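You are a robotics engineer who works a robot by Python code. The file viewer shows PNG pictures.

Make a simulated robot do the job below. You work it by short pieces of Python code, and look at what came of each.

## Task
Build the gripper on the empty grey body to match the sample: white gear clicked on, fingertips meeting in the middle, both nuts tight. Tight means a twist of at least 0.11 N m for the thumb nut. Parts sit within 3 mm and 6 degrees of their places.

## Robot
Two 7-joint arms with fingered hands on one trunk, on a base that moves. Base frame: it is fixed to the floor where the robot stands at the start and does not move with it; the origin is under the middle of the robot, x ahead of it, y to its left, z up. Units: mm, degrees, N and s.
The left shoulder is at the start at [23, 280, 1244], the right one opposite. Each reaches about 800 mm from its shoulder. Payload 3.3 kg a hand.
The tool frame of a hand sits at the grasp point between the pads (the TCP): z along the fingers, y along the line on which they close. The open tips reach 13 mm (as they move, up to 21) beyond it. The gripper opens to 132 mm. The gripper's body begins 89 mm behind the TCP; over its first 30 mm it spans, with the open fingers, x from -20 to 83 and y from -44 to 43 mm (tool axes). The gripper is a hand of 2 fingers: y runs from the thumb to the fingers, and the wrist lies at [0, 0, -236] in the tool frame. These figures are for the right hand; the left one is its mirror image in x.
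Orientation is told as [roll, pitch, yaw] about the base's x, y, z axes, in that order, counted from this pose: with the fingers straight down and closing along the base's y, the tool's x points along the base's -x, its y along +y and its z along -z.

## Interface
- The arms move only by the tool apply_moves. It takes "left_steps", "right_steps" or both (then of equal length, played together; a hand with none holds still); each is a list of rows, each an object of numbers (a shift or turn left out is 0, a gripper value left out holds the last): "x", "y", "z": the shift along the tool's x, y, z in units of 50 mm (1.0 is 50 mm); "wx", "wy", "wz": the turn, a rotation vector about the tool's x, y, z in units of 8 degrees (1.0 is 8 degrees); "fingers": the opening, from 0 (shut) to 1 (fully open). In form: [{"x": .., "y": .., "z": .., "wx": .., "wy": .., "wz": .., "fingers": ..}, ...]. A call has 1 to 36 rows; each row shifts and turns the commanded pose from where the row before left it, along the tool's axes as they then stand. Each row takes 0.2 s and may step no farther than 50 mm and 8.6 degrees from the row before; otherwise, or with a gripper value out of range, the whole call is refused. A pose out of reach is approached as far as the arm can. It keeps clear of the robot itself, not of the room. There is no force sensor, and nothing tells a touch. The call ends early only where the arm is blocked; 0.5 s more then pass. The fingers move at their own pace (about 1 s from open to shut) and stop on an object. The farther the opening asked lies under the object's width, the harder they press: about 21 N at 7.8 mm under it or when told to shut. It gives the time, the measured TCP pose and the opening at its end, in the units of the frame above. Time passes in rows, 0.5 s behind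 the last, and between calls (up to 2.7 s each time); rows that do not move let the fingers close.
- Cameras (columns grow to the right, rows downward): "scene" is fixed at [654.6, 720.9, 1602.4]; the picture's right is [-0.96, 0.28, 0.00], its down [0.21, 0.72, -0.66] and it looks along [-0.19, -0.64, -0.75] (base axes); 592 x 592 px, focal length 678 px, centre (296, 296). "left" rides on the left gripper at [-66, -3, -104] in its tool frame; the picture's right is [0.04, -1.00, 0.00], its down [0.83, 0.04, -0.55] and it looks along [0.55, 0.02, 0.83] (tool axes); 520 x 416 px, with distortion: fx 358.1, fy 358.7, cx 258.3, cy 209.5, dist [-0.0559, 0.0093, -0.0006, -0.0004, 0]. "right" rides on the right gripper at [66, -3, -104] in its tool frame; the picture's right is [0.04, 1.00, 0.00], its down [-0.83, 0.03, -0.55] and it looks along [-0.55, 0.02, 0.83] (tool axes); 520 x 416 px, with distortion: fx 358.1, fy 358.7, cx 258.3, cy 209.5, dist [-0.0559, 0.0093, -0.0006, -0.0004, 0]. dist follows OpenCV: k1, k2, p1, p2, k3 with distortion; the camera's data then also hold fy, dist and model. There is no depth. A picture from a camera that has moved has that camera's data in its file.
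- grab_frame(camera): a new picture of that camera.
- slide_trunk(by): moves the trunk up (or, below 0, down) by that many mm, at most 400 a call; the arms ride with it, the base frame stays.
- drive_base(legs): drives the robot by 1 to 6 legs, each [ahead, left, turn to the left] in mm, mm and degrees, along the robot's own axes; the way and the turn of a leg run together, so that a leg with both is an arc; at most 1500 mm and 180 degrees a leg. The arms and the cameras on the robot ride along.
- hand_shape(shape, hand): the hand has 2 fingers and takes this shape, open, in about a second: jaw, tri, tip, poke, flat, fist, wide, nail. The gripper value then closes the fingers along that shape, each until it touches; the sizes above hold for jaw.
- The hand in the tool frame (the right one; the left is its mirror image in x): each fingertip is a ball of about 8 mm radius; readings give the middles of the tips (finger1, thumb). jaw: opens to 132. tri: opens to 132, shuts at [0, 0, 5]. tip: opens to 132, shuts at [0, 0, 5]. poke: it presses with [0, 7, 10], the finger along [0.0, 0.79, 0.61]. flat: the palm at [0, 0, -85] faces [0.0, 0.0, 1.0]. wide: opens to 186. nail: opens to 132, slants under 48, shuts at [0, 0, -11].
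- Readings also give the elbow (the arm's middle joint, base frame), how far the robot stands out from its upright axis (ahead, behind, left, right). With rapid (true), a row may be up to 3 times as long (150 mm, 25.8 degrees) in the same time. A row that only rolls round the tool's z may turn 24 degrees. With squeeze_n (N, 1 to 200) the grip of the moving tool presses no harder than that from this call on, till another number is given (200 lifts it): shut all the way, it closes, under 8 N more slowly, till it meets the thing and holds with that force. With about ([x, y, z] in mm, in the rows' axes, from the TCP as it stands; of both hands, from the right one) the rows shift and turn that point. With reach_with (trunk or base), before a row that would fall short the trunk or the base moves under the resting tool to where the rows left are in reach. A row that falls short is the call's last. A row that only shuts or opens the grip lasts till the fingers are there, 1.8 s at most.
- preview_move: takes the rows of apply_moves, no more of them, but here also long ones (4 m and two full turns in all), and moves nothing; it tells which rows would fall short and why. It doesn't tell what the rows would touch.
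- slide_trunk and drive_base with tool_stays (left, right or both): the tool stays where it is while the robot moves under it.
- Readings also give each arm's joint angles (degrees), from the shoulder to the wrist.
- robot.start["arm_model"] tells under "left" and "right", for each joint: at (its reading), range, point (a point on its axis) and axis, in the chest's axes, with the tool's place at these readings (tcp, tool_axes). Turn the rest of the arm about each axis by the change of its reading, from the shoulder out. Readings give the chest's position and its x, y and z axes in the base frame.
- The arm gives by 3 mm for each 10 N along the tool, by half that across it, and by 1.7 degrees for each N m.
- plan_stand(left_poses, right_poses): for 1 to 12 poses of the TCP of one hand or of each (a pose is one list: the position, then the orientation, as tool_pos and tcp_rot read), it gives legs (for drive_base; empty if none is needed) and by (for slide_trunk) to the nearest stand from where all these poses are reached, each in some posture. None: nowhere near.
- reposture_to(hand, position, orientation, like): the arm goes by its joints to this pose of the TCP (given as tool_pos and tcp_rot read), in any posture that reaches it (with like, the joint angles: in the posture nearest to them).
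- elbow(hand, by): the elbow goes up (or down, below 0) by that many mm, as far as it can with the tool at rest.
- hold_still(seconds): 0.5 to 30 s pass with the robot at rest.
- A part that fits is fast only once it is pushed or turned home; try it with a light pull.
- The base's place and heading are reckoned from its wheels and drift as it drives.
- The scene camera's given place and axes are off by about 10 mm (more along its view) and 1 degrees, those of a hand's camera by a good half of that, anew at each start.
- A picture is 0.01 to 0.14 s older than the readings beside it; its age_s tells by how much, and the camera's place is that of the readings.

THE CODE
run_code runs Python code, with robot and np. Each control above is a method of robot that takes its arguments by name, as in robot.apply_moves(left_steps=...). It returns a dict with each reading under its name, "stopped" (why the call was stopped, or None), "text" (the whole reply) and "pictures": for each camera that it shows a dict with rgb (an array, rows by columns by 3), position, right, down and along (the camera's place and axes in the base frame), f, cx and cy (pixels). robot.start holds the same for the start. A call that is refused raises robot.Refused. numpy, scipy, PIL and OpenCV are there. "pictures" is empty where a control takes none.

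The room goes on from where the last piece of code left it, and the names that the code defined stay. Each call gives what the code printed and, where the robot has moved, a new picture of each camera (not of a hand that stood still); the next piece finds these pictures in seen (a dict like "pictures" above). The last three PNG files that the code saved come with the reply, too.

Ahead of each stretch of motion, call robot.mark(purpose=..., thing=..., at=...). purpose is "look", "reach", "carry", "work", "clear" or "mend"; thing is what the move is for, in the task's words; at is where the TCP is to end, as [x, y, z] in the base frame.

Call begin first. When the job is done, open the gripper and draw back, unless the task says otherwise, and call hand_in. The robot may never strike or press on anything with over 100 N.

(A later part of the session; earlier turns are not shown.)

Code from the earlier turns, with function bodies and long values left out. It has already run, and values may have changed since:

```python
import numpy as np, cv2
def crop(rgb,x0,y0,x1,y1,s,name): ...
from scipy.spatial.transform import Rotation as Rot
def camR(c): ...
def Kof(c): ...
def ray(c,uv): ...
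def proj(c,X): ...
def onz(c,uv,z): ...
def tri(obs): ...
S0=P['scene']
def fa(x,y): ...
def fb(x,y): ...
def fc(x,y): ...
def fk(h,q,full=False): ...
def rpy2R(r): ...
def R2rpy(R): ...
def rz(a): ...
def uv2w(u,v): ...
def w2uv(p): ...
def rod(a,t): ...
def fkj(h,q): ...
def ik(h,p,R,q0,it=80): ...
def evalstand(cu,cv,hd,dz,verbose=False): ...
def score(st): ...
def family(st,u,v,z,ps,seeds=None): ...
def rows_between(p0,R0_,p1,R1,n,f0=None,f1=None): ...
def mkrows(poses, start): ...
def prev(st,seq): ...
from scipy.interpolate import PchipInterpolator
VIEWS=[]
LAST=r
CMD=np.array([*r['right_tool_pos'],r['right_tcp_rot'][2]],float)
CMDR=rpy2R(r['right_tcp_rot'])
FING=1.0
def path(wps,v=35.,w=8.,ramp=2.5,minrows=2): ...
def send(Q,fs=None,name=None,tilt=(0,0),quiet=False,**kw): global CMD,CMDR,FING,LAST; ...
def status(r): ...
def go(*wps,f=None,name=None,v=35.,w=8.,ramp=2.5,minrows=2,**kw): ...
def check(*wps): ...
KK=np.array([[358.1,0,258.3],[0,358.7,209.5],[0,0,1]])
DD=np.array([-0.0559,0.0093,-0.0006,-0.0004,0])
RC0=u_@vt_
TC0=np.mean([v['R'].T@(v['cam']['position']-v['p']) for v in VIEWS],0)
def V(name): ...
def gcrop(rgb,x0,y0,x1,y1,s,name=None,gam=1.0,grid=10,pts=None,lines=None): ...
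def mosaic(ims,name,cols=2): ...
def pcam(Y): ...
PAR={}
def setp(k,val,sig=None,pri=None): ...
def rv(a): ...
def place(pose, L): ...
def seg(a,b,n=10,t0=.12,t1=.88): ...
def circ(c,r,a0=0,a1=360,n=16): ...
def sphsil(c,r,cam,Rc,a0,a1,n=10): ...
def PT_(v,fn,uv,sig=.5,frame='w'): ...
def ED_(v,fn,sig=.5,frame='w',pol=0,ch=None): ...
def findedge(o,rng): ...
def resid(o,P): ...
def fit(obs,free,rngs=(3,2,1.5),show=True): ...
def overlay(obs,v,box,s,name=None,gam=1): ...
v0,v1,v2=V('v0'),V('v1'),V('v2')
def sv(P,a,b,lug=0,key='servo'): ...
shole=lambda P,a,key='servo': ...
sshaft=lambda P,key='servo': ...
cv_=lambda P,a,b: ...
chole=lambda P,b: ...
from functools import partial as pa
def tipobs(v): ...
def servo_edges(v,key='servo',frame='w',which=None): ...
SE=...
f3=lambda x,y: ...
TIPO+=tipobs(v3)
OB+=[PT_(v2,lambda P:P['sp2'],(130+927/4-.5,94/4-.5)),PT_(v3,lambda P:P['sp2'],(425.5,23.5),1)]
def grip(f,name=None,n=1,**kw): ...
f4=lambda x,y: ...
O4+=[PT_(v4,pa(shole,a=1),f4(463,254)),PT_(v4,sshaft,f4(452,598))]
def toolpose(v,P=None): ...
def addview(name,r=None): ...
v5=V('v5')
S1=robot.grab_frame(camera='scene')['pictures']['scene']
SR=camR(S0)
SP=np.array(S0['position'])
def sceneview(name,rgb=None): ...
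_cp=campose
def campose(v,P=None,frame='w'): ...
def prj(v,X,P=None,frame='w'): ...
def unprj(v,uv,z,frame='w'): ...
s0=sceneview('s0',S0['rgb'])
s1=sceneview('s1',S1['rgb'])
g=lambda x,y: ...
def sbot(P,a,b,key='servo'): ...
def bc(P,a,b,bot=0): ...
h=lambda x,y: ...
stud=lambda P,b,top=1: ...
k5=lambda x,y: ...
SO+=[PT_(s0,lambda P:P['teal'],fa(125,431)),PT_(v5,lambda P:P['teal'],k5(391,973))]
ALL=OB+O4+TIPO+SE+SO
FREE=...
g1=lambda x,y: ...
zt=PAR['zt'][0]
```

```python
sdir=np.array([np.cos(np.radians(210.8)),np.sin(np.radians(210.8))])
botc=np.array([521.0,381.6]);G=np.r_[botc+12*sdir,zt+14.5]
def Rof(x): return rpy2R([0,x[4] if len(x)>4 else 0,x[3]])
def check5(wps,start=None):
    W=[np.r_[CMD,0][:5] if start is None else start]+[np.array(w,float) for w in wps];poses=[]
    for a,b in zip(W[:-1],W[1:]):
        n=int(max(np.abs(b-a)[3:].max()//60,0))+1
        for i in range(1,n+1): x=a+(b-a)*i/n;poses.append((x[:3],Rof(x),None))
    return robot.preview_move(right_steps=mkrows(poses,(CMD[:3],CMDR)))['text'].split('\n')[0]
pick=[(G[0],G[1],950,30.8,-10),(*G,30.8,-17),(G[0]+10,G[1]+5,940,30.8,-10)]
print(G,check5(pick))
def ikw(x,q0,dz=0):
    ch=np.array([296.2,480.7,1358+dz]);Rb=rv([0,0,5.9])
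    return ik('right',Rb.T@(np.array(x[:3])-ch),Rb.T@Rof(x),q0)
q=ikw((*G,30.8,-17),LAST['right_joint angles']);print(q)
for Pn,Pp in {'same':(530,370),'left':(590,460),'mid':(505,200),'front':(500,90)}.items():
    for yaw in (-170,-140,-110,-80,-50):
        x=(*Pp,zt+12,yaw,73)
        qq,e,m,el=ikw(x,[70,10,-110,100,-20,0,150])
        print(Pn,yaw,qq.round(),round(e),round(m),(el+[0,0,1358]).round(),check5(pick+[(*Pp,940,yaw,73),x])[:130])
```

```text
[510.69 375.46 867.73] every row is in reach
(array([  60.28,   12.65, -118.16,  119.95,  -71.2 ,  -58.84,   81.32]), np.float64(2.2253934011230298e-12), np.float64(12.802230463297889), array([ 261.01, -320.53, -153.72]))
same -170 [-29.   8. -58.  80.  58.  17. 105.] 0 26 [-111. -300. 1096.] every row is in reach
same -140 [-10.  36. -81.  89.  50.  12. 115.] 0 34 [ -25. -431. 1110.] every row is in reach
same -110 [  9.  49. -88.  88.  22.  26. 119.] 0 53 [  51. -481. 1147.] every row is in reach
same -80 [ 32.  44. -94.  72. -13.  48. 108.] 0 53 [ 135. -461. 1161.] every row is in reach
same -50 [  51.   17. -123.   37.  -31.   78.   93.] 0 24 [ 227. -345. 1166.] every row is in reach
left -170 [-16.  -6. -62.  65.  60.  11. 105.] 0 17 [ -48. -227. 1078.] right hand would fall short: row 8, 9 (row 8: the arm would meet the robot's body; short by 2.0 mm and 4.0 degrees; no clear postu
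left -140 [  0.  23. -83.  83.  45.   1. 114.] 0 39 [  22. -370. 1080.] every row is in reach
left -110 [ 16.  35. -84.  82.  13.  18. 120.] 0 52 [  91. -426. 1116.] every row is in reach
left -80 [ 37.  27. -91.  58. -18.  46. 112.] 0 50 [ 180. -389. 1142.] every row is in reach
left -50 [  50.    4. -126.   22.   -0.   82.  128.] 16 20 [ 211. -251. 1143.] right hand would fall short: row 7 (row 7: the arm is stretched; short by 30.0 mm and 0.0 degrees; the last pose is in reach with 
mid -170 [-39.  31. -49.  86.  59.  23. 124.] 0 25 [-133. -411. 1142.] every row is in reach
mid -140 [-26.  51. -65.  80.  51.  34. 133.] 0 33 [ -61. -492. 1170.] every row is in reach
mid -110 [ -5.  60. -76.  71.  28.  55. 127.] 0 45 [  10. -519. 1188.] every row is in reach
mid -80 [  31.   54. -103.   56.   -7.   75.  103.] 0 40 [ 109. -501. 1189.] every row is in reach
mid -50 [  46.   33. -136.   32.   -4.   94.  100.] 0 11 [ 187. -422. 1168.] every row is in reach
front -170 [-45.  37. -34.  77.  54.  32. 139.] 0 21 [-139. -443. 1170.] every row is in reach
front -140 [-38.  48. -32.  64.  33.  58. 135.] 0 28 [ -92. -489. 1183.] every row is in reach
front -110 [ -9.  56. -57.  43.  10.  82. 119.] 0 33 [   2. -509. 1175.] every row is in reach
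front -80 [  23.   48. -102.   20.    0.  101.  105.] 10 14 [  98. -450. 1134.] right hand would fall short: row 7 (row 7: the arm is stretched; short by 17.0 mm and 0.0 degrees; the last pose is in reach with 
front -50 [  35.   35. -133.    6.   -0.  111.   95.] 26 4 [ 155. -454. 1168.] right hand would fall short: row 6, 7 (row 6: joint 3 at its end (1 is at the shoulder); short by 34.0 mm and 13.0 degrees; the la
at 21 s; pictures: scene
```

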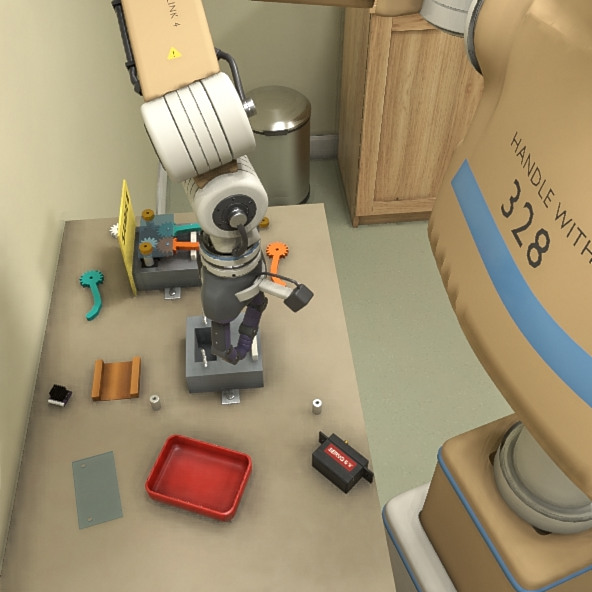

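```python
CMD=np.r_[CMD[:4],0,0]
def full(x): x=np.array(x,float);return np.r_[x,np.zeros(6-len(x))]
def Rof(x): x=full(x);return rpy2R([x[5],x[4],x[3]])
def path(wps,v=35.,w=8.,ramp=2.5,minrows=2,start=None):
    W=np.vstack([CMD if start is None else full(start)]+[full(x) for x in wps])
    def cost(Q):
        r=Rot.from_euler('xyz',Q[:,[5,4,3]],degrees=True);d=np.diff(Q,axis=0)
        return np.linalg.norm(d[:,:3],axis=1)/v,r,d
    a,_,d=cost(W);L=np.maximum(np.maximum(a,np.linalg.norm(d[:,3:],axis=1)/w),1e-3)
    s=np.r_[0,np.cumsum(L)];f=PchipInterpolator(s,W) if len(W)>2 else (lambda x:W[0]+np.outer(x/s[-1],W[1]-W[0]))
    ss=np.linspace(0,s[-1],600);a,r,d=cost(f(ss))
    c=np.r_[0,np.cumsum(np.maximum(np.maximum(a,np.degrees((r[:-1].inv()*r[1:]).magnitude())/w),1e-9))]
    n=max(minrows,int(np.ceil(c[-1])))
    while True:
        k=np.arange(n)+.5;vel=np.minimum(1,np.minimum(k/ramp,(n-k)/ramp))
        if vel.sum()>=c[-1] or n>200: break
        n+=1
    t=np.cumsum(vel)/vel.sum()*c[-1]
    return f(np.interp(t,c,ss))
def send(Q,fs=None,name=None,quiet=False,**kw):
    global CMD,CMDR,FING,LAST
    for i0 in range(0,len(Q),36):
        q=Q[i0:i0+36]
        poses=[(x[:3],Rof(x),None if fs is None else fs[i0+j]) for j,x in enumerate(q)]
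        r=robot.apply_moves(right_steps=mkrows(poses,(CMD[:3],CMDR)),**kw)
        CMD=full(q[-1]);CMDR=poses[-1][1];LAST=r
        if r['stopped']: print('STOPPED',r['text']);break
    if fs is not None: FING=fs[-1]
    if not quiet: status(r)
    if name: addview(name,r)
    return r
def check(*wps,start=None):
    pre=[] if start is None else list(path([start],300,90,1))
    Q=pre+list(path(wps,80,24,1,start=start))
    return robot.preview_move(right_steps=mkrows([(x[:3],Rof(x),None) for x in Q[:36]],(CMD[:3],CMDR)))['text'].split('\n')[0]
zt_=Rof((0,0,0,30.8,-17))[:,2]
A=G-zt_*48
seq=[(*A,30.8,-17),(*G,30.8,-17),(G[0]+3,G[1]+2,900,30.8,-17),(550,420,935,-45,25),(570,470,905,-125,73),(570,470,zt+12,-125,73)]
print(check(*seq))
print(check(*seq[2:],(550,441,880,-125,73),(560,440,950,-40,35),(570,470,950,60,0),(570,470,930,145,0),(570,470,885,145,0)))
robot.mark(purpose='mend',thing='servo',at=[float(x) for x in G])
r=go((530,330,965,0,-6),(*A,30.8,-17),f=0.58,name='v6')
```

```text
right hand would fall short: row 4 (row 4: the arm would meet the robot's body; short by 55.0 mm and 18.0 degrees; another posture of the arm reaches the last pose; with reach_with the robot looks for a place from which the rows are in reach)
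every row is in reach
t 23.8 pos [505.5, 362.4, 931.3] rot [0.1, -13.3, 21.9] cmd [498.64 368.27 913.63  30.8  -17.     0.  ] err [ 6.86 -5.87 17.67] w 77.2 tips [[-0.4, 47.0, 5.5], [-0.2, -47.4, 5.4]] q [84.9, -5.6, -130.9, 135.4, -71.7, -43.2, 124.4] chest [296.1, 480.1, 1358.1]
at 24 s; pictures: scene, right
```

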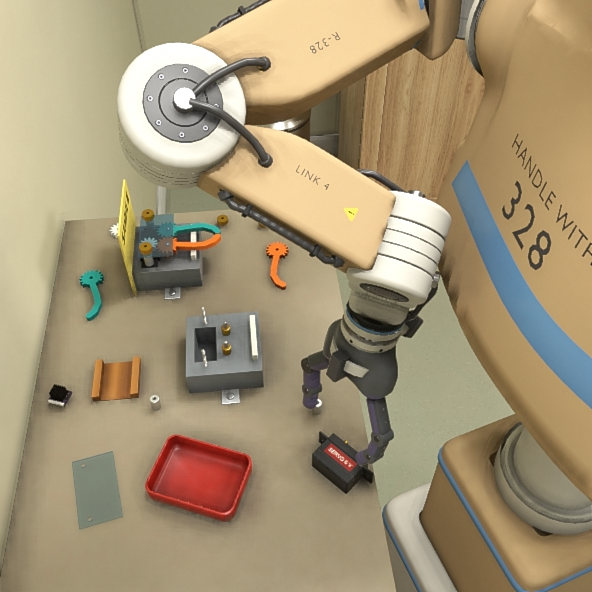

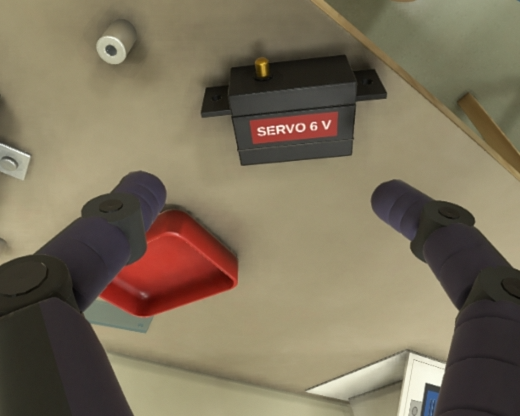

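```python
print(LAST['text'])
print(robot.preview_move(right_steps=[dict(z=0.0)])['text'])
v6=V('v6');rp=LAST['right_tcp_rot']
CMD=np.r_[np.array(LAST['right_tool_pos'])-[0.3,1.2,-0.1],rp[2],rp[1],rp[0]];CMDR=Rof(CMD)
v6['cmd']=CMD.copy();v6['cmdR']=CMDR.copy();v6.pop('_tc',None);setp('d_v6',np.zeros(6),[1,1,1,.15,.15,.15])
for a in (-17,-14,-11,-8):
    zt_=Rof((0,0,0,30.8,a))[:,2]
    print(a,check((*(G-zt_*30),30.8,a),(*G,30.8,a)), '|',check((G[0],G[1],900,30.8,a),(*G,30.8,a)))
gcrop(v6['rgb'],190,40,400,180,5,'a.png',.7)
```

```text
t: 23.8
left_tool_pos: [597.8, 751.0, 1163.9]
left_tcp_rot: [-0.1, 0.0, 5.9]
left_grip_width: 132.0
left_shape: jaw
left_fingertips: [[0.3, 74.0, 4.5], [-0.3, -75.0, 4.8]]
left_joint angles: [127.8, 33.5, -113.3, 121.0, -72.8, 25.7, -95.0]
left_elbow: [476.8, 920.5, 1508.0]
right_tool_pos: [505.5, 362.4, 931.3]
right_tcp_rot: [0.1, -13.3, 21.9]
right_grip_width: 77.2
right_shape: jaw
right_fingertips: [[-0.4, 47.0, 5.5], [-0.2, -47.4, 5.4]]
right_joint angles: [84.9, -5.6, -130.9, 135.4, -71.7, -43.2, 124.4]
right_elbow: [617.8, 281.2, 1315.3]
right hand out of reach, approached as far as the arm can: row 11 (row 11: the arm would meet the robot's body; short by 9.0 mm and 4.0 degrees)
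right joints allow a turn about the tool's z of: [50.0, 0.0]
trunk travel left (down, up): [-640.0, 121.0]
robot x, y, heading: [289.9, 481.9, 6.0]
stands out: [424.0, 312.0, 489.0, 338.0]
chest position: [296.1, 480.1, 1358.1]
chest axes: [[0.9947, 0.1026, -0.0056], [-0.1026, 0.9947, -0.0009], [0.0055, 0.0015, 1.0]]
every row is in reach
right fingertips at the last pose, as now bent (base frame): [[491.0, 403.0, 926.0], [525.0, 317.0, 927.0]]
-17 right hand would fall short: row 1 (row 1: the arm would meet the robot's body; short by 31.0 mm and 10.0 degrees; another posture of the arm reaches the last pose; with reach_with the robot looks for a place from which the rows are in reach) | every row is in reach
-14 every row is in reach | every row is in reach
-11 every row is in reach | every row is in reach
-8 every row is in reach | every row is in reach
at 24 s; pictures: scene, a.png
```

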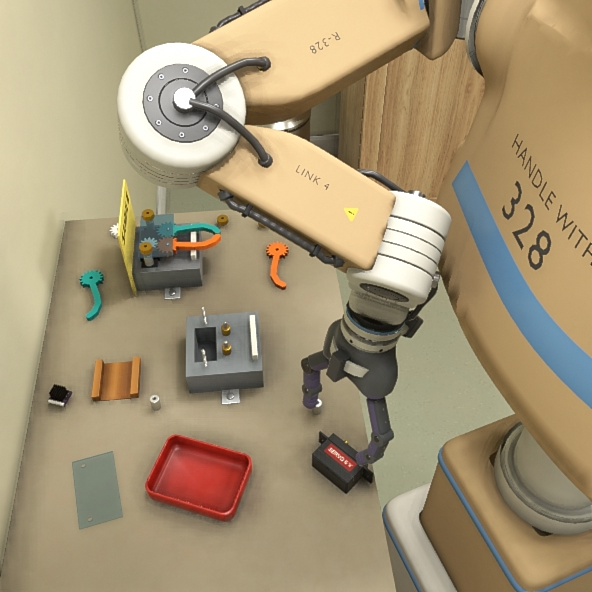

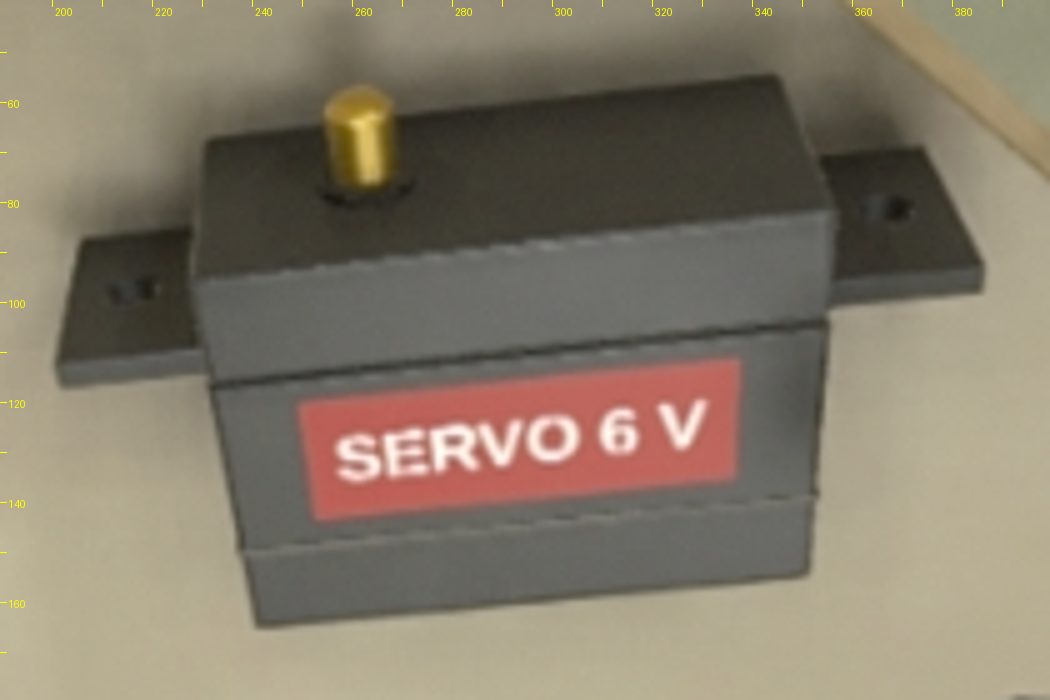

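```python
setp('sl',[487.75,361.8,-59.2]);setp('sh',[39.3],1)
def sl(P,x,y,z):
    d=P['sdim'];L=np.array([x(d,P),y(d,P),z(d,P)]);a=np.radians(P['sl'][2]);ex=np.array([np.cos(a),np.sin(a),0]);ey=np.array([0,0,1.]);ez=np.cross(ex,ey)
    return np.r_[P['sl'][:2],P['zt'][0]+d[1]]+L[0]*ex+L[1]*ey+L[2]*ez
def slp(a,b,c):
    if c=='lug': return pa(sl,x=lambda d,P:a*d[3],y=lambda d,P:b*d[4],z=lambda d,P:-d[2])
    return pa(sl,x=lambda d,P:a*d[0],y=lambda d,P:b*d[1],z=lambda d,P:-c*P['sh'][0])
m6=lambda x,y:(190+x/5-.5,40+y/5-.5)
OL=[PT_(v6,slp(*k),uv) for k,uv in {(1,1,0):m6(192,283),(-1,1,0):m6(836,210),(1,-1,0):m6(205,140),(-1,-1,0):m6(778,74),(1,1,1):m6(256,630),(-1,1,1):m6(810,575),(1,-1,'lug'):m6(80,240),(-1,-1,'lug'):m6(922,146),(1,1,'lug'):m6(55,360),(-1,1,'lug'):m6(985,263)}.items()]
OL+=[PT_(s1,slp(*k),uv) for k,uv in {(1,1,0):g1(385,180),(-1,1,0):g1(739,462),(-1,1,1):g1(521,686),(1,1,1):g1(171,393),(-1,-1,1):g1(512,790),(1,-1,1):g1(169,507)}.items()]
OL+=[PT_(v6,lambda P:P['sp2'],(110.7,50.3),.7)]
ALL=OB+O4+TIPO+SE+SO+OL;FREE+=['sl','sh','d_v6']
fit(ALL,FREE,(2,),show=False)
for k in ['cam','sl','sh','zt','d_v6','sp2']: print(k,PAR[k])
print([resid(o,PAR).round(1) for o in OL])
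G=sl(PAR,lambda d,P:0,lambda d,P:1,lambda d,P:12.5-P['sh'][0])-PAR['d_v6'][:3];yw=PAR['sl'][2]+90
a=-16
G=G-Rof((0,0,0,yw,a))[:,2]*4.5;print(G,yw)
PEND=np.array([570,470,zt+12.5])-Rof((0,0,0,-125,90+a))[:,2]*4.5
seqA=[(G[0],G[1]+.5,900,yw-1,-13),(*G,yw,a)]
seqB=[(G[0]+6,G[1]+4,900,yw,a+3),(550,420,935,-45,25),(*PEND[:2],900,-125,90+a),(*PEND,-125,90+a)]
print(check(*seqA),check(*seqA,*seqB))
```

```text
cam [ 1.81 -5.85 -2.4  -0.73  0.17 -0.21]
sl [487.28 361.84 -58.57]
sh [38.8]
zt [851.81]
d_v6 [ 1.71 -1.37  0.74  0.01  0.02 -0.04]
sp2 [505.89 287.8  871.56]
[array([-0.1, -0.4]), array([-0.5,  0.1]), array([ 0.5, -0.2]), array([-0.4, -0.1]), array([ 1. , -0.2]), array([-0.9,  0.3]), array([-0.,  0.]), array([ 0.3, -0.2]), array([-0.2,  1.4]), array([0.3, 0.8]), array([-0. ,  0.1]), array([-0.1, -0.4]), array([0.5, 0.1]), array([0. , 0.4]), array([0.3, 0.1]), array([ 0. , -0.2]), array([-0.1,  0. ])]
[506.96 376.28 870.05] 31.42821744021358
every row is in reach every row is in reach
at 24 s; pictures: scene
```

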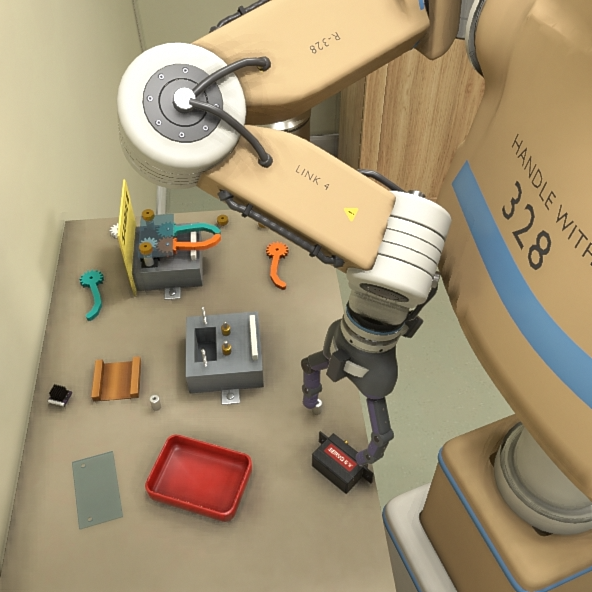

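```python
_send=send
def send(Q,fs=None,name=None,force=False,**kw):
    t=robot.preview_move(right_steps=mkrows([(x[:3],Rof(x),None) for x in Q[:36]],(CMD[:3],CMDR)))['text'].split('\n')[0]
    if 'every row' not in t and not force: raise RuntimeError(t)
    r=_send(Q,fs,name,**kw)
    if 'out of reach' in r['text'] or r['stopped']: print('!!!',r['text']);raise RuntimeError('short')
    return r
r=go(*seqA,v=20,f=0.55,name='v7')
v7=V('v7');PAR['d_v7']=PAR['d_v6'].copy()
pts=np.vstack([prj(v7,slp(*k)(PAR)) for k in [(1,1,0),(-1,1,0),(1,-1,0),(-1,-1,0),(1,1,1),(-1,1,1),(1,1,'lug'),(-1,1,'lug')]])
gcrop(v7['rgb'],100,60,440,280,3,'a.png',.7,pts=[(pts,(255,0,0))])
```

```text
t 25.5 pos [507.7, 374.2, 871.5] rot [0.1, -16.0, 31.4] cmd [506.96 376.28 870.05  31.43 -16.     0.  ] err [ 0.74 -2.08  1.45] w 72.8 tips [[0.4, 43.5, 4.6], [0.4, -45.2, 4.8]] q [69.2, 6.1, -128.2, 122.4, -65.1, -54.8, 88.9] chest [296.1, 481.3, 1356.6]
at 25 s; pictures: scene, right, a.png
```

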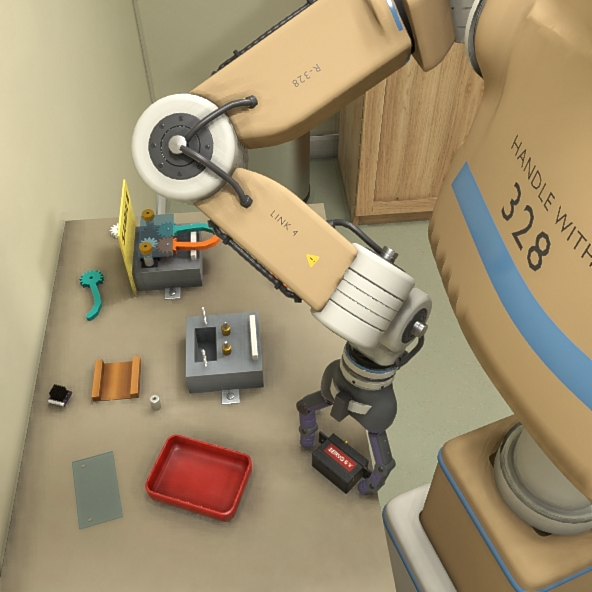

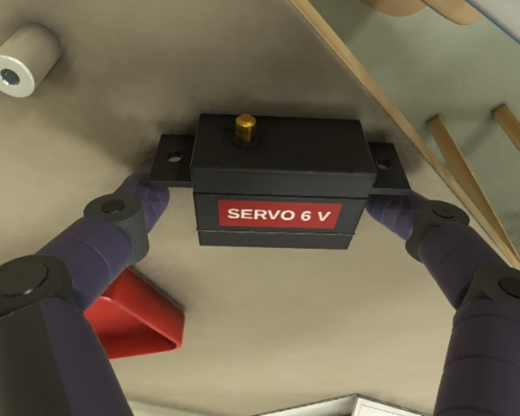

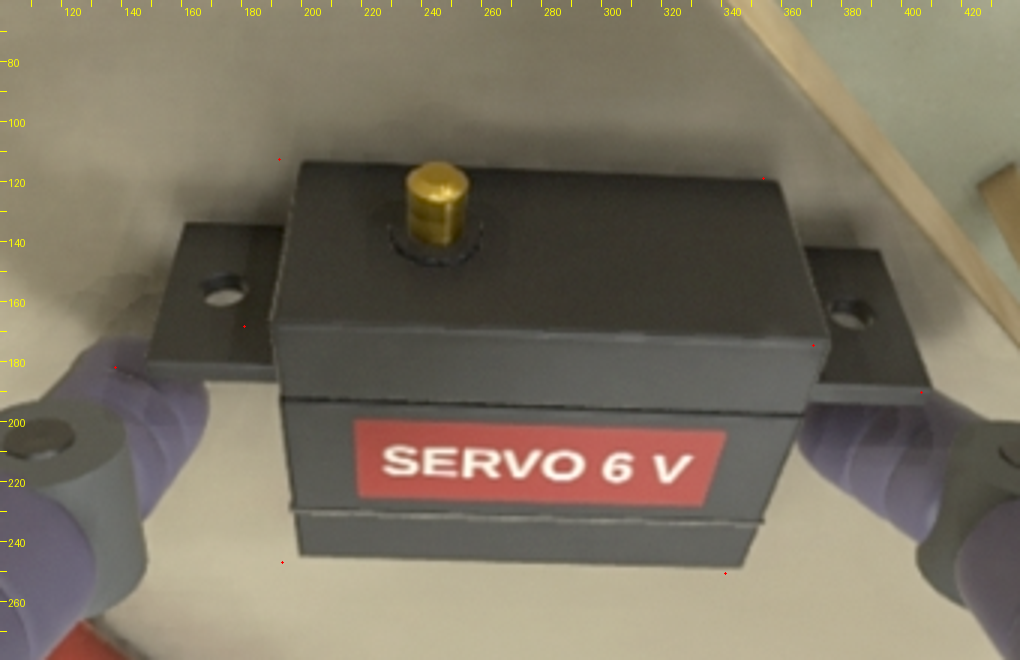

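```python
m7=lambda x,y:(100+x/3-.5,60+y/3-.5)
O7=[PT_(v7,slp(*k),uv) for k,uv in {(1,1,0):m7(272,327),(-1,1,0):m7(829,341),(1,-1,0):m7(302,161),(-1,-1,0):m7(779,181),(1,1,1):m7(299,556),(-1,1,1):m7(743,569),(1,-1,'lug'):m7(185,223),(-1,-1,'lug'):m7(880,250)}.items()]
setp('d_v7',PAR['d_v6'],[5,5,5,.2,.2,.2],np.zeros(6))
fit(O7,['d_v7'],(2,))
Q=path([(G[0]+5,G[1]+4,892,yw,a+2)],v=10)
r=send(np.vstack([[CMD],[CMD],Q]),[0.0]*(len(Q)+2),'v8')
```

```text
d_v7 [ 1.85 -3.92  2.25 -0.02 -0.04 -0.01] +- [0.14 0.12 0.19 0.15 0.17 0.14]
rms {'v7': 0.64}
t 28.2 pos [513.2, 378.8, 892.3] rot [0.1, -13.9, 31.6] cmd [511.96 380.28 892.    31.43 -14.     0.  ] err [ 1.24 -1.48  0.3 ] w 49.5 tips [[0.4, 34.8, 5.4], [-0.1, -31.4, 4.2]] q [73.0, 4.6, -125.1, 125.1, -70.3, -48.7, 94.5] chest [296.2, 481.3, 1356.6]
at 28 s; pictures: scene, right
```

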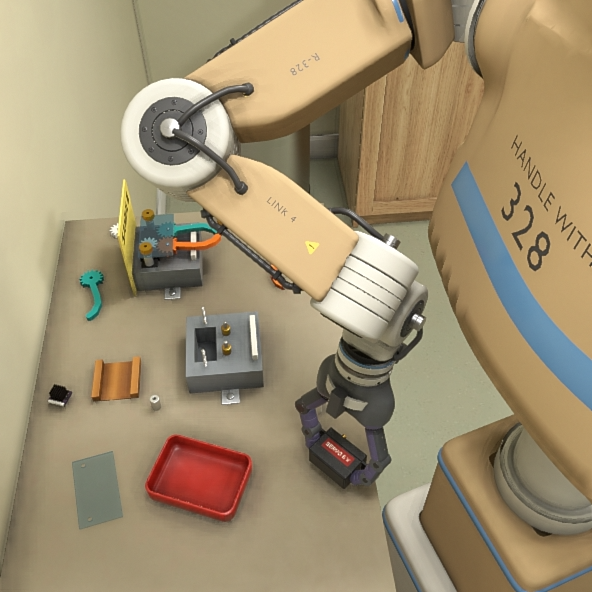

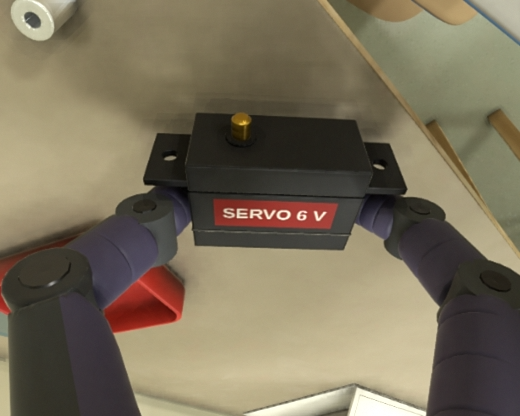

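```python
CMD[:3]+=PAR['d_v7'][:3]
v8=V('v8')
# in-hand pose: 6 params (t, rotvec deg) about a base rotation
def Tinv(p,R): return -R.T@p,R.T
pt,Rt=toolpose(v7);aa=np.radians(PAR['sl'][2]);ex=np.array([np.cos(aa),np.sin(aa),0]);Rs=np.c_[ex,[0,0,1],np.cross(ex,[0,0,1])]
RB=Rt.T@Rs;setp('ih',np.r_[Rt.T@(np.r_[PAR['sl'][:2],PAR['zt'][0]+13.6]-pt),0,0,0])
def ihp(P,L,RB_): return np.atleast_2d(L)@(rv(P['ih'][3:])@RB_).T+P['ih'][:3]
d=PAR['sdim'];H=PAR['sh'][0]
edges=[([d[0],-d[1],0],[-d[0],-d[1],0]),([d[0],d[1],-H],[-d[0],d[1],-H]),([d[3],-d[4],-d[2]],[d[3],d[4],-d[2]]),([-d[3],-d[4],-d[2]],[-d[3],d[4],-d[2]]),([d[3],-d[4],-d[2]],[d[0]+3,-d[4],-d[2]]),([-d[3],-d[4],-d[2]],[-d[0]-3,-d[4],-d[2]]),([d[0],d[1],-H],[d[0],d[1],-H+10]),([-d[0],d[1],-H],[-d[0],d[1],-H+10]),([d[0],d[1],0],[-d[0],d[1],0])]
E=[ED_(v8,pa(ihp,L=seg(a_,b_,8),RB_=RB),.5,'t') for a_,b_ in edges]
PAR['ih'][1]-=1.3
fit(E,['ih'],(4,3,2))
overlay(E,v8,(120,80,440,280),3,'a.png',.7)
Rin=rv(PAR['ih'][3:])@RB;tin=PAR['ih'][:3]
up=Rin[:,2];print('servo up in tool',up,'pitch',np.degrees(np.arctan2(up[0],-up[2])))
```

```text
ih [25.36  0.81 -0.1  -0.08 -1.56  0.33] +- [0.06 0.17 0.13 0.47 0.16 0.2 ]
rms {'v8': 0.51}
servo up in tool [ 0.97  0.   -0.25] pitch 75.53253392149941
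at 28 s; pictures: a.png
```

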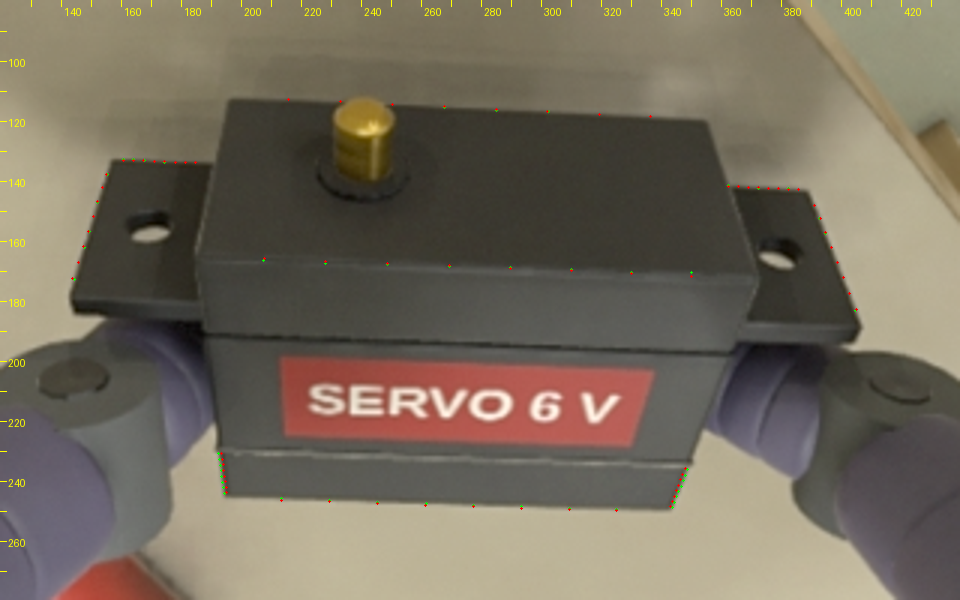

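```python
robot.mark(purpose='mend',thing='servo',at=[570,470,866])
r=go((530,395,925,5,0),(555,435,935,-60,38),(570,470,892,-125,74),name='v9')
v9=V('v9')
E=[ED_(v9,pa(ihp,L=seg(a_,b_,8),RB_=RB),.5,'t') for a_,b_ in edges]
fit(E,['ih'],(4,3,2))
overlay(E,v9,(120,80,440,280),3,'a.png',.7)
```

```text
t 34.3 pos [570.4, 474.7, 889.6] rot [-0.2, 73.9, -124.9] cmd [ 570.  470.  892. -125.   74.    0.] err [ 0.4  4.7 -2.4] w 49.5 tips [[0.4, 34.8, 5.4], [-0.1, -31.4, 4.2]] q [6.3, 32.6, -84.8, 92.7, 31.2, 3.7, 113.4] chest [294.6, 480.5, 1357.9]
ih [25.61  0.78  0.49  0.07 -2.16  0.28] +- [0.06 0.16 0.13 0.45 0.14 0.19]
rms {'v9': 0.45}
at 34 s; pictures: scene, right, a.png
```

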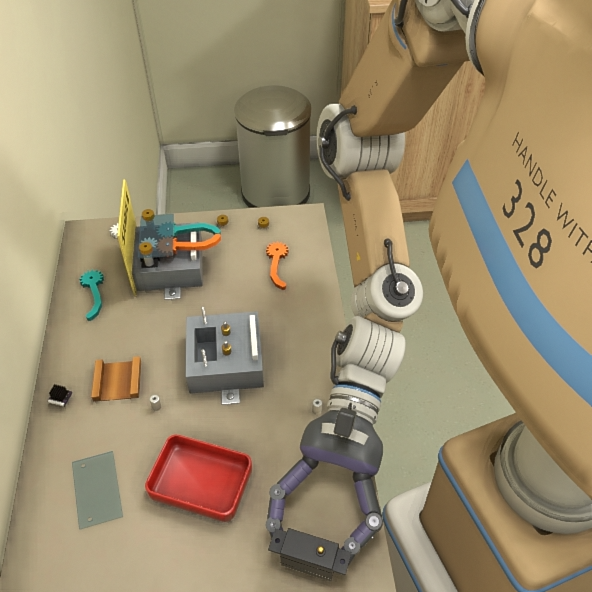

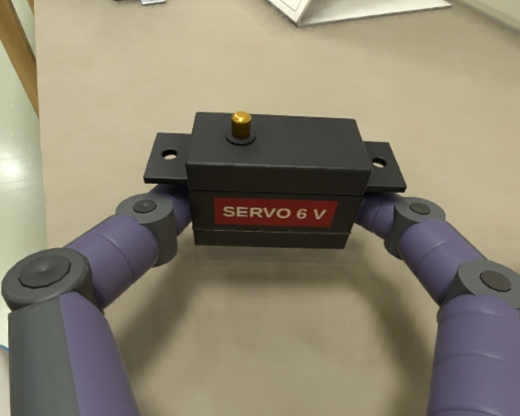

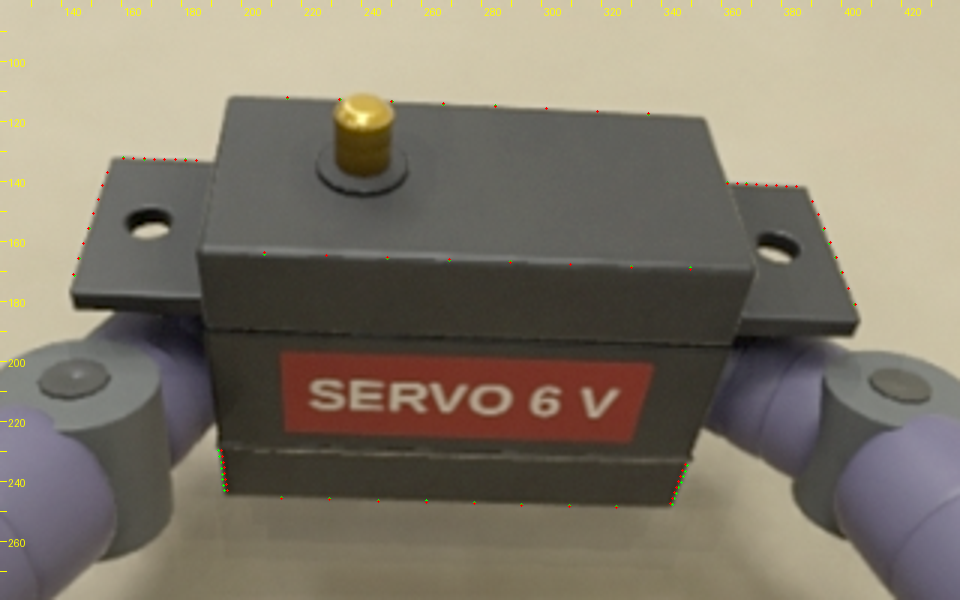

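```python
g=robot.grab_frame(camera='right');print(g['text']);print(g.keys())
c=g['pictures']['right'];R=camR(c)@RC0.T;print(c['position']-R@TC0,R2rpy(R))
c=v9['cam'];R=camR(c)@RC0.T;print(c['position']-R@TC0,R2rpy(R))
print(np.abs(np.array(g['pictures']['right']['rgb'],float)-v9['rgb']).mean())
def cmdprobe():
    # read the commanded pose back from the preview's rounded fingertip places
    import re
    out=[]
    for d in np.arange(10)*0.1:
        dl=CMDR.T@np.array([d,d,d])/50
        t=robot.preview_move(right_steps=[dict(x=float(dl[0]),y=float(dl[1]),z=float(dl[2]))])['text']
        a=np.array(eval(re.search(r'\[\[.*\]\]',t).group(0)));out.append(a-d)
    return np.mean(out,0)
a_=cmdprobe();print(a_,a_-np.array(LAST['right_fingertips'])@CMDR.T)
```

```text
taken
dict_keys(['stopped', 'text', 'taken', 'pictures'])
[568.22 473.   888.83] [  -0.     73.77 -124.66]
[568.22 473.   888.83] [  -0.     73.77 -124.66]
9.557715421597633
[[600.25 457.45 888.75]
 [545.55 494.35 889.05]] [[568.7  473.07 889.85]
 [568.97 473.06 890.3 ]]
at 34 s; pictures: scene
```

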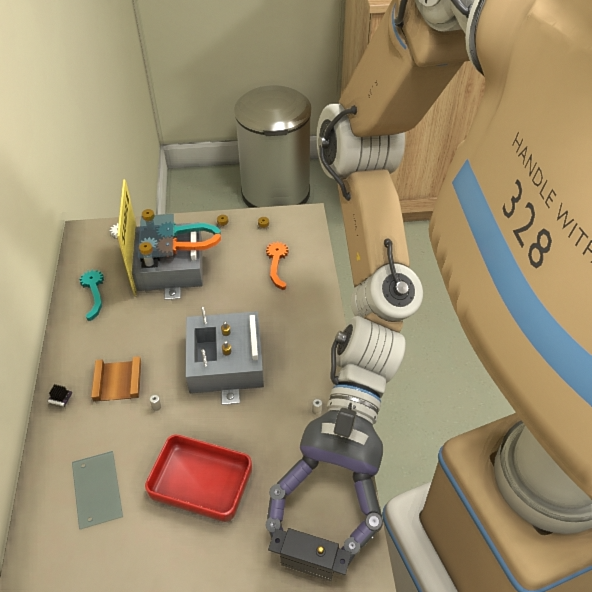

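```python
r=go((570,470,866,-125,75),v=10,name='v10')
r=grip(0.56,n=2,quiet=True)
b=np.array([np.cos(np.radians(235)),np.sin(np.radians(235))])
r=go((570+b[0]*28,470+b[1]*28,869,-125,75),(570+b[0]*36,470+b[1]*36,885,-125,73),v=15,name='v11')
mosaic([gcrop(V('v10')['rgb'],60,40,460,320,2,gam=.7),gcrop(V('v11')['rgb'],60,40,460,320,2,gam=.7)],'a.png',1)
```

```text
t 35.5 pos [570.3, 473.5, 866.5] rot [0.5, 75.0, -124.4] cmd [ 570.  470.  866. -125.   75.    0.] err [0.3 3.5 0.5] w 49.5 tips [[-0.6, 33.2, 5.2], [-0.1, -31.4, 4.2]] q [5.1, 29.0, -83.8, 83.7, 31.8, 10.2, 115.1] chest [294.3, 480.5, 1357.9]
t 38.4 pos [549.4, 443.1, 882.4] rot [0.1, 72.9, -124.9] cmd [ 549.35  440.51  885.   -125.     73.      0.  ] err [ 0.05  2.59 -2.6 ] w 73.6 tips [[0.3, 45.2, 4.4], [0.2, -46.0, 4.7]] q [3.8, 36.8, -86.3, 94.3, 33.9, 6.1, 113.3] chest [293.9, 479.1, 1358.1]
at 38 s; pictures: scene, right, a.png
```

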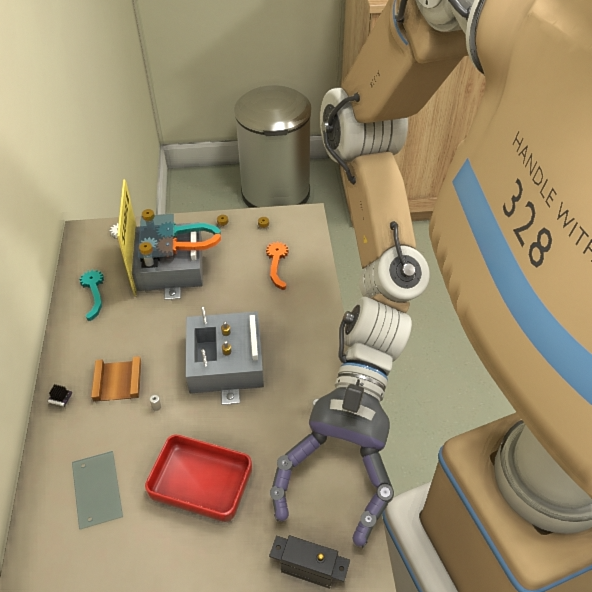

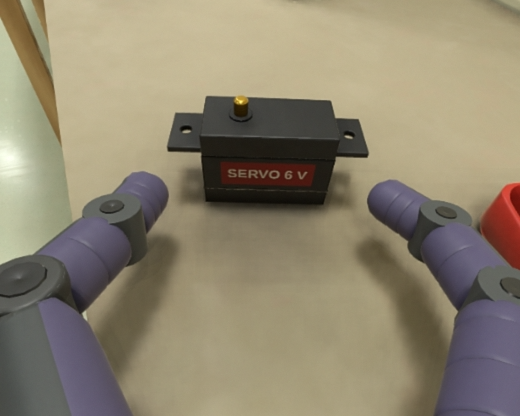

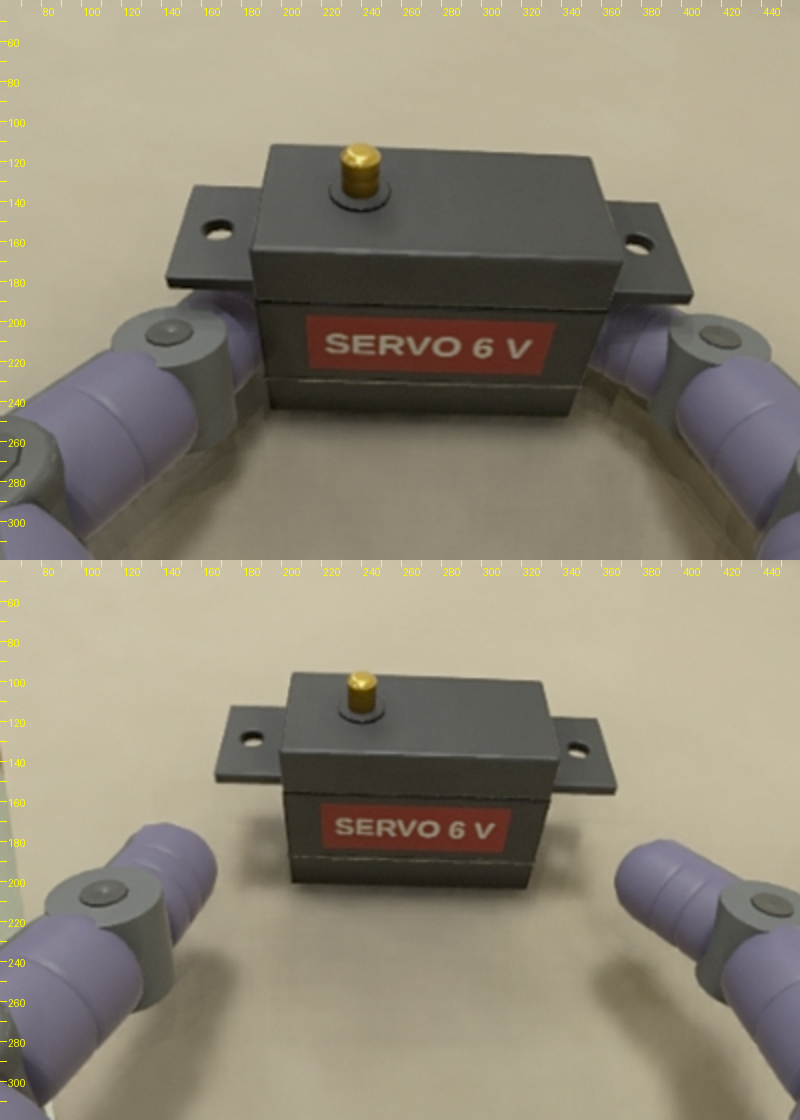

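```python
a_=cmdprobe();ic=(a_-np.array(LAST['right_fingertips'])@CMDR.T).mean(0);print(ic-CMD[:3])
def shiftv(ns,d):
    for n in ns: v=V(n);v['cmd'][:3]+=d;v.pop('_tc',None)
shiftv(['v0','v1','v2','v3','v4','v5'],np.array([.2,1.25,-.7]));shiftv(['v6','v7','v8'],np.array([.65,-.8,.25]));shiftv(['v9','v10','v11'],np.array([-1.2,3.1,-2.0]))
CMD[:3]+=[-1.2,3.1,-2.0]
for v in VIEWS[1:]: setp('d_'+v['name'],np.zeros(6),[.6,.6,.6,.12,.12,.12])
robot.mark(purpose='reach',thing='servo',at=[573,479,886])
r=go((555,445,945,-50,40),(565,460,960,40,3),(573,479,930,145,0),f=0.36,name='v12',w=8.4)
```

```text
[-0.36  3.19 -2.06]
t 47.1 pos [574.4, 477.2, 929.8] rot [0.0, -0.2, 144.9] cmd [573. 479. 930. 145.  -0.   0.] err [ 1.4 -1.8 -0.2] w 47.4 tips [[-0.1, 30.9, 4.9], [0.5, -33.2, 5.1]] q [88.1, -10.3, -119.5, 93.8, -60.9, -4.0, -35.4] chest [295.6, 481.1, 1359.5]
at 47 s; pictures: scene, right
```

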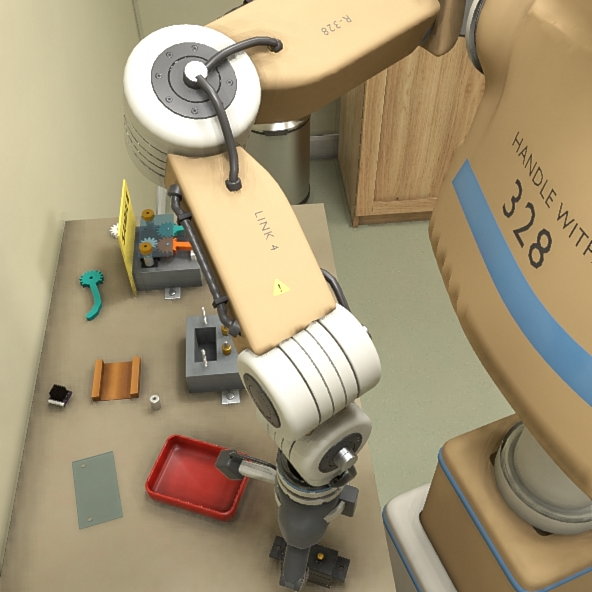

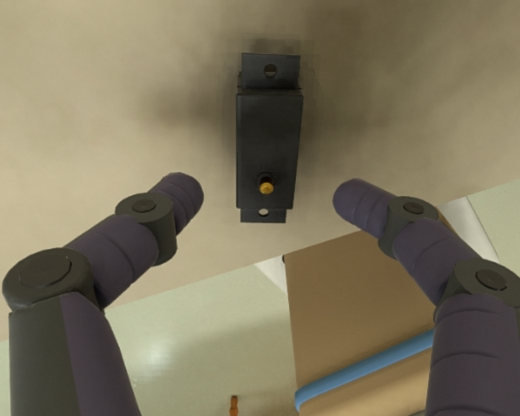

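```python
v11,v12=V('v11'),V('v12')
def sbox(P,key,a,b):
    return place(P[key],seg(a(P['sdim'],P['sh'][0]),b(P['sdim'],P['sh'][0]),7))
setp('servo2',[573,479,891,145])
m11=lambda x,y:(60+x/2-.5,40+(y-560)/2-.5)
O11=[PT_(v11,pa(sv,a=a,b=b,lug=l,key='servo2'),uv,.7) for (a,b,l),uv in {(1,-1,0):m11(292,672),(-1,-1,0):m11(543,682),(1,1,0):m11(280,752),(-1,1,0):m11(559,760),(1,-1,1):m11(231,706),(-1,-1,1):m11(598,718),(1,1,1):m11(216,774),(-1,1,1):m11(617,787)}.items()]
O11+=[PT_(v11,pa(sbot,a=1,b=1,key='servo2'),m11(292,882),.7),PT_(v11,pa(sbot,a=-1,b=1,key='servo2'),m11(528,888),.7)]
O12=[PT_(v12,pa(shole,a=-1,key='servo2'),(270,71),1),PT_(v12,pa(shole,a=1,key='servo2'),(263.5,211),1),PT_(v12,pa(sshaft,key='servo2'),(266,187.5),1)]
fit(O11+O12,['servo2'],(2,))
E12=servo_edges(v12,'servo2',which=['topL','topR','lugN','lugF','lugNL','lugNR','lugFL','lugFR'])
setp('hcon',[0],None)
hc=dict(v=v12,kind='pt',sig=.2,uv=np.zeros((1,2)),fn=lambda P:np.array([[P['servo2'][2]-P['zt'][0]-P['sh'][0],P['servo'][2]-P['zt'][0]-P['sh'][0]]]))
ALL=OB+O4+TIPO+SE+SO+OL+O7+O11+O12+E12+[hc]
FREE=['cam','scam','tipr','servo','servo2','sdim','cover','cdim','sp2','sp1','zt','body','bdim','stud','teal','sl','sh']+['d_v%d'%i for i in (0,1,2,3,4,5,6,7,11,12)]
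fit(ALL,FREE,(3,2))
overlay(E12+O12,v12,(180,30,360,250),4.5,'a.png',.7)
```

```text
servo2 [572.89 478.81 890.35 145.45] +- [0.16 0.16 0.18 0.22]
rms {'v11': 0.74, 'v12': 1.91}
cam [ 1.42 -5.57 -2.19 -0.71  0.21 -0.07] +- [0.41 0.44 0.54 0.12 0.12 0.19]
scam [-0.72  9.17  4.39  0.28 -0.62  0.29] +- [4.87 3.5  3.29 0.28 0.31 0.22]
tipr [8.4] +- [0.2]
servo [533.05 366.21 889.76 -64.58] +- [0.29 0.31 0.52 0.2 ]
servo2 [573.49 478.71 889.61 145.4 ] +- [0.35 0.37 0.5  0.23]
sdim [27.41 13.73  7.87 41.63 11.87 35.06 11.88  7.36] +- [0.09 0.05 0.11 0.12 0.05 0.08 0.19 0.43]
cover [788.73 318.37 852.06   1.39] +- [0.86 0.96 1.35 0.3 ]
cdim [24.87 43.57 11.99 35.02] +- [0.27 0.27 0.36 0.1 ]
sp2 [505.66 289.35 870.24] +- [0.41 0.4  0.71]
sp1 [702.36 228.57 876.25] +- [0.99 2.96 4.77]
zt [850.7] +- [0.5]
body [624.31 172.7  889.38 -10.73] +- [0.89 0.86 0.94 0.25]
bdim [-72.01  25.77  49.04] +- [0.7  0.66 0.36]
stud [35.   32.62] +- [0.1  0.98]
teal [765.55 -28.7  853.8 ] +- [1.94 2.9  2.18]
sl [487.04 364.03 -58.73] +- [0.36 0.38 0.24]
sh [38.91] +- [0.21]
d_v0 [ 0.06 -0.51  0.23 -0.04  0.01  0.03] +- [1.02 0.92 1.28 0.14 0.14 0.14]
d_v1 [-0.1  -0.    0.27  0.01  0.02  0.  ] +- [0.43 0.43 0.52 0.11 0.1  0.11]
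d_v2 [-0.76 -0.01 -0.12  0.    0.05 -0.02] +- [0.34 0.31 0.36 0.11 0.11 0.09]
d_v3 [ 0.57  0.02 -0.39 -0.02 -0.04  0.02] +- [0.31 0.29 0.31 0.11 0.12 0.09]
d_v4 [ 0.01 -0.07 -0.54  0.05 -0.01  0.01] +- [0.32 0.31 0.35 0.11 0.12 0.09]
d_v5 [-0.45  0.54 -0.11  0.03  0.04  0.01] +- [0.5  0.5  0.55 0.11 0.11 0.11]
d_v6 [ 0.21  0.99  0.44  0.07  0.03 -0.04] +- [0.38 0.33 0.35 0.11 0.11 0.11]
d_v7 [ 0.51 -1.39  1.38 -0.02 -0.    0.01] +- [0.37 0.33 0.33 0.11 0.11 0.11]
d_v11 [ 0.4  -0.36 -0.31 -0.02 -0.    0.02] +- [0.45 0.42 0.42 0.11 0.11 0.11]
d_v12 [-0.14  0.12 -0.22  0.01  0.01 -0.02] +- [0.32 0.32 0.28 0.1  0.1  0.1 ]
rms {'v0': 0.55, 'v1': 0.7, 'v2': 0.42, 'v3': 0.37, 'v4': 0.44, 's0': 0.33, 'v5': 0.33, 'v6': 0.51, 's1': 0.26, 'v7': 0.61, 'v11': 0.63, 'v12': 0.26}
at 47 s; pictures: a.png
```

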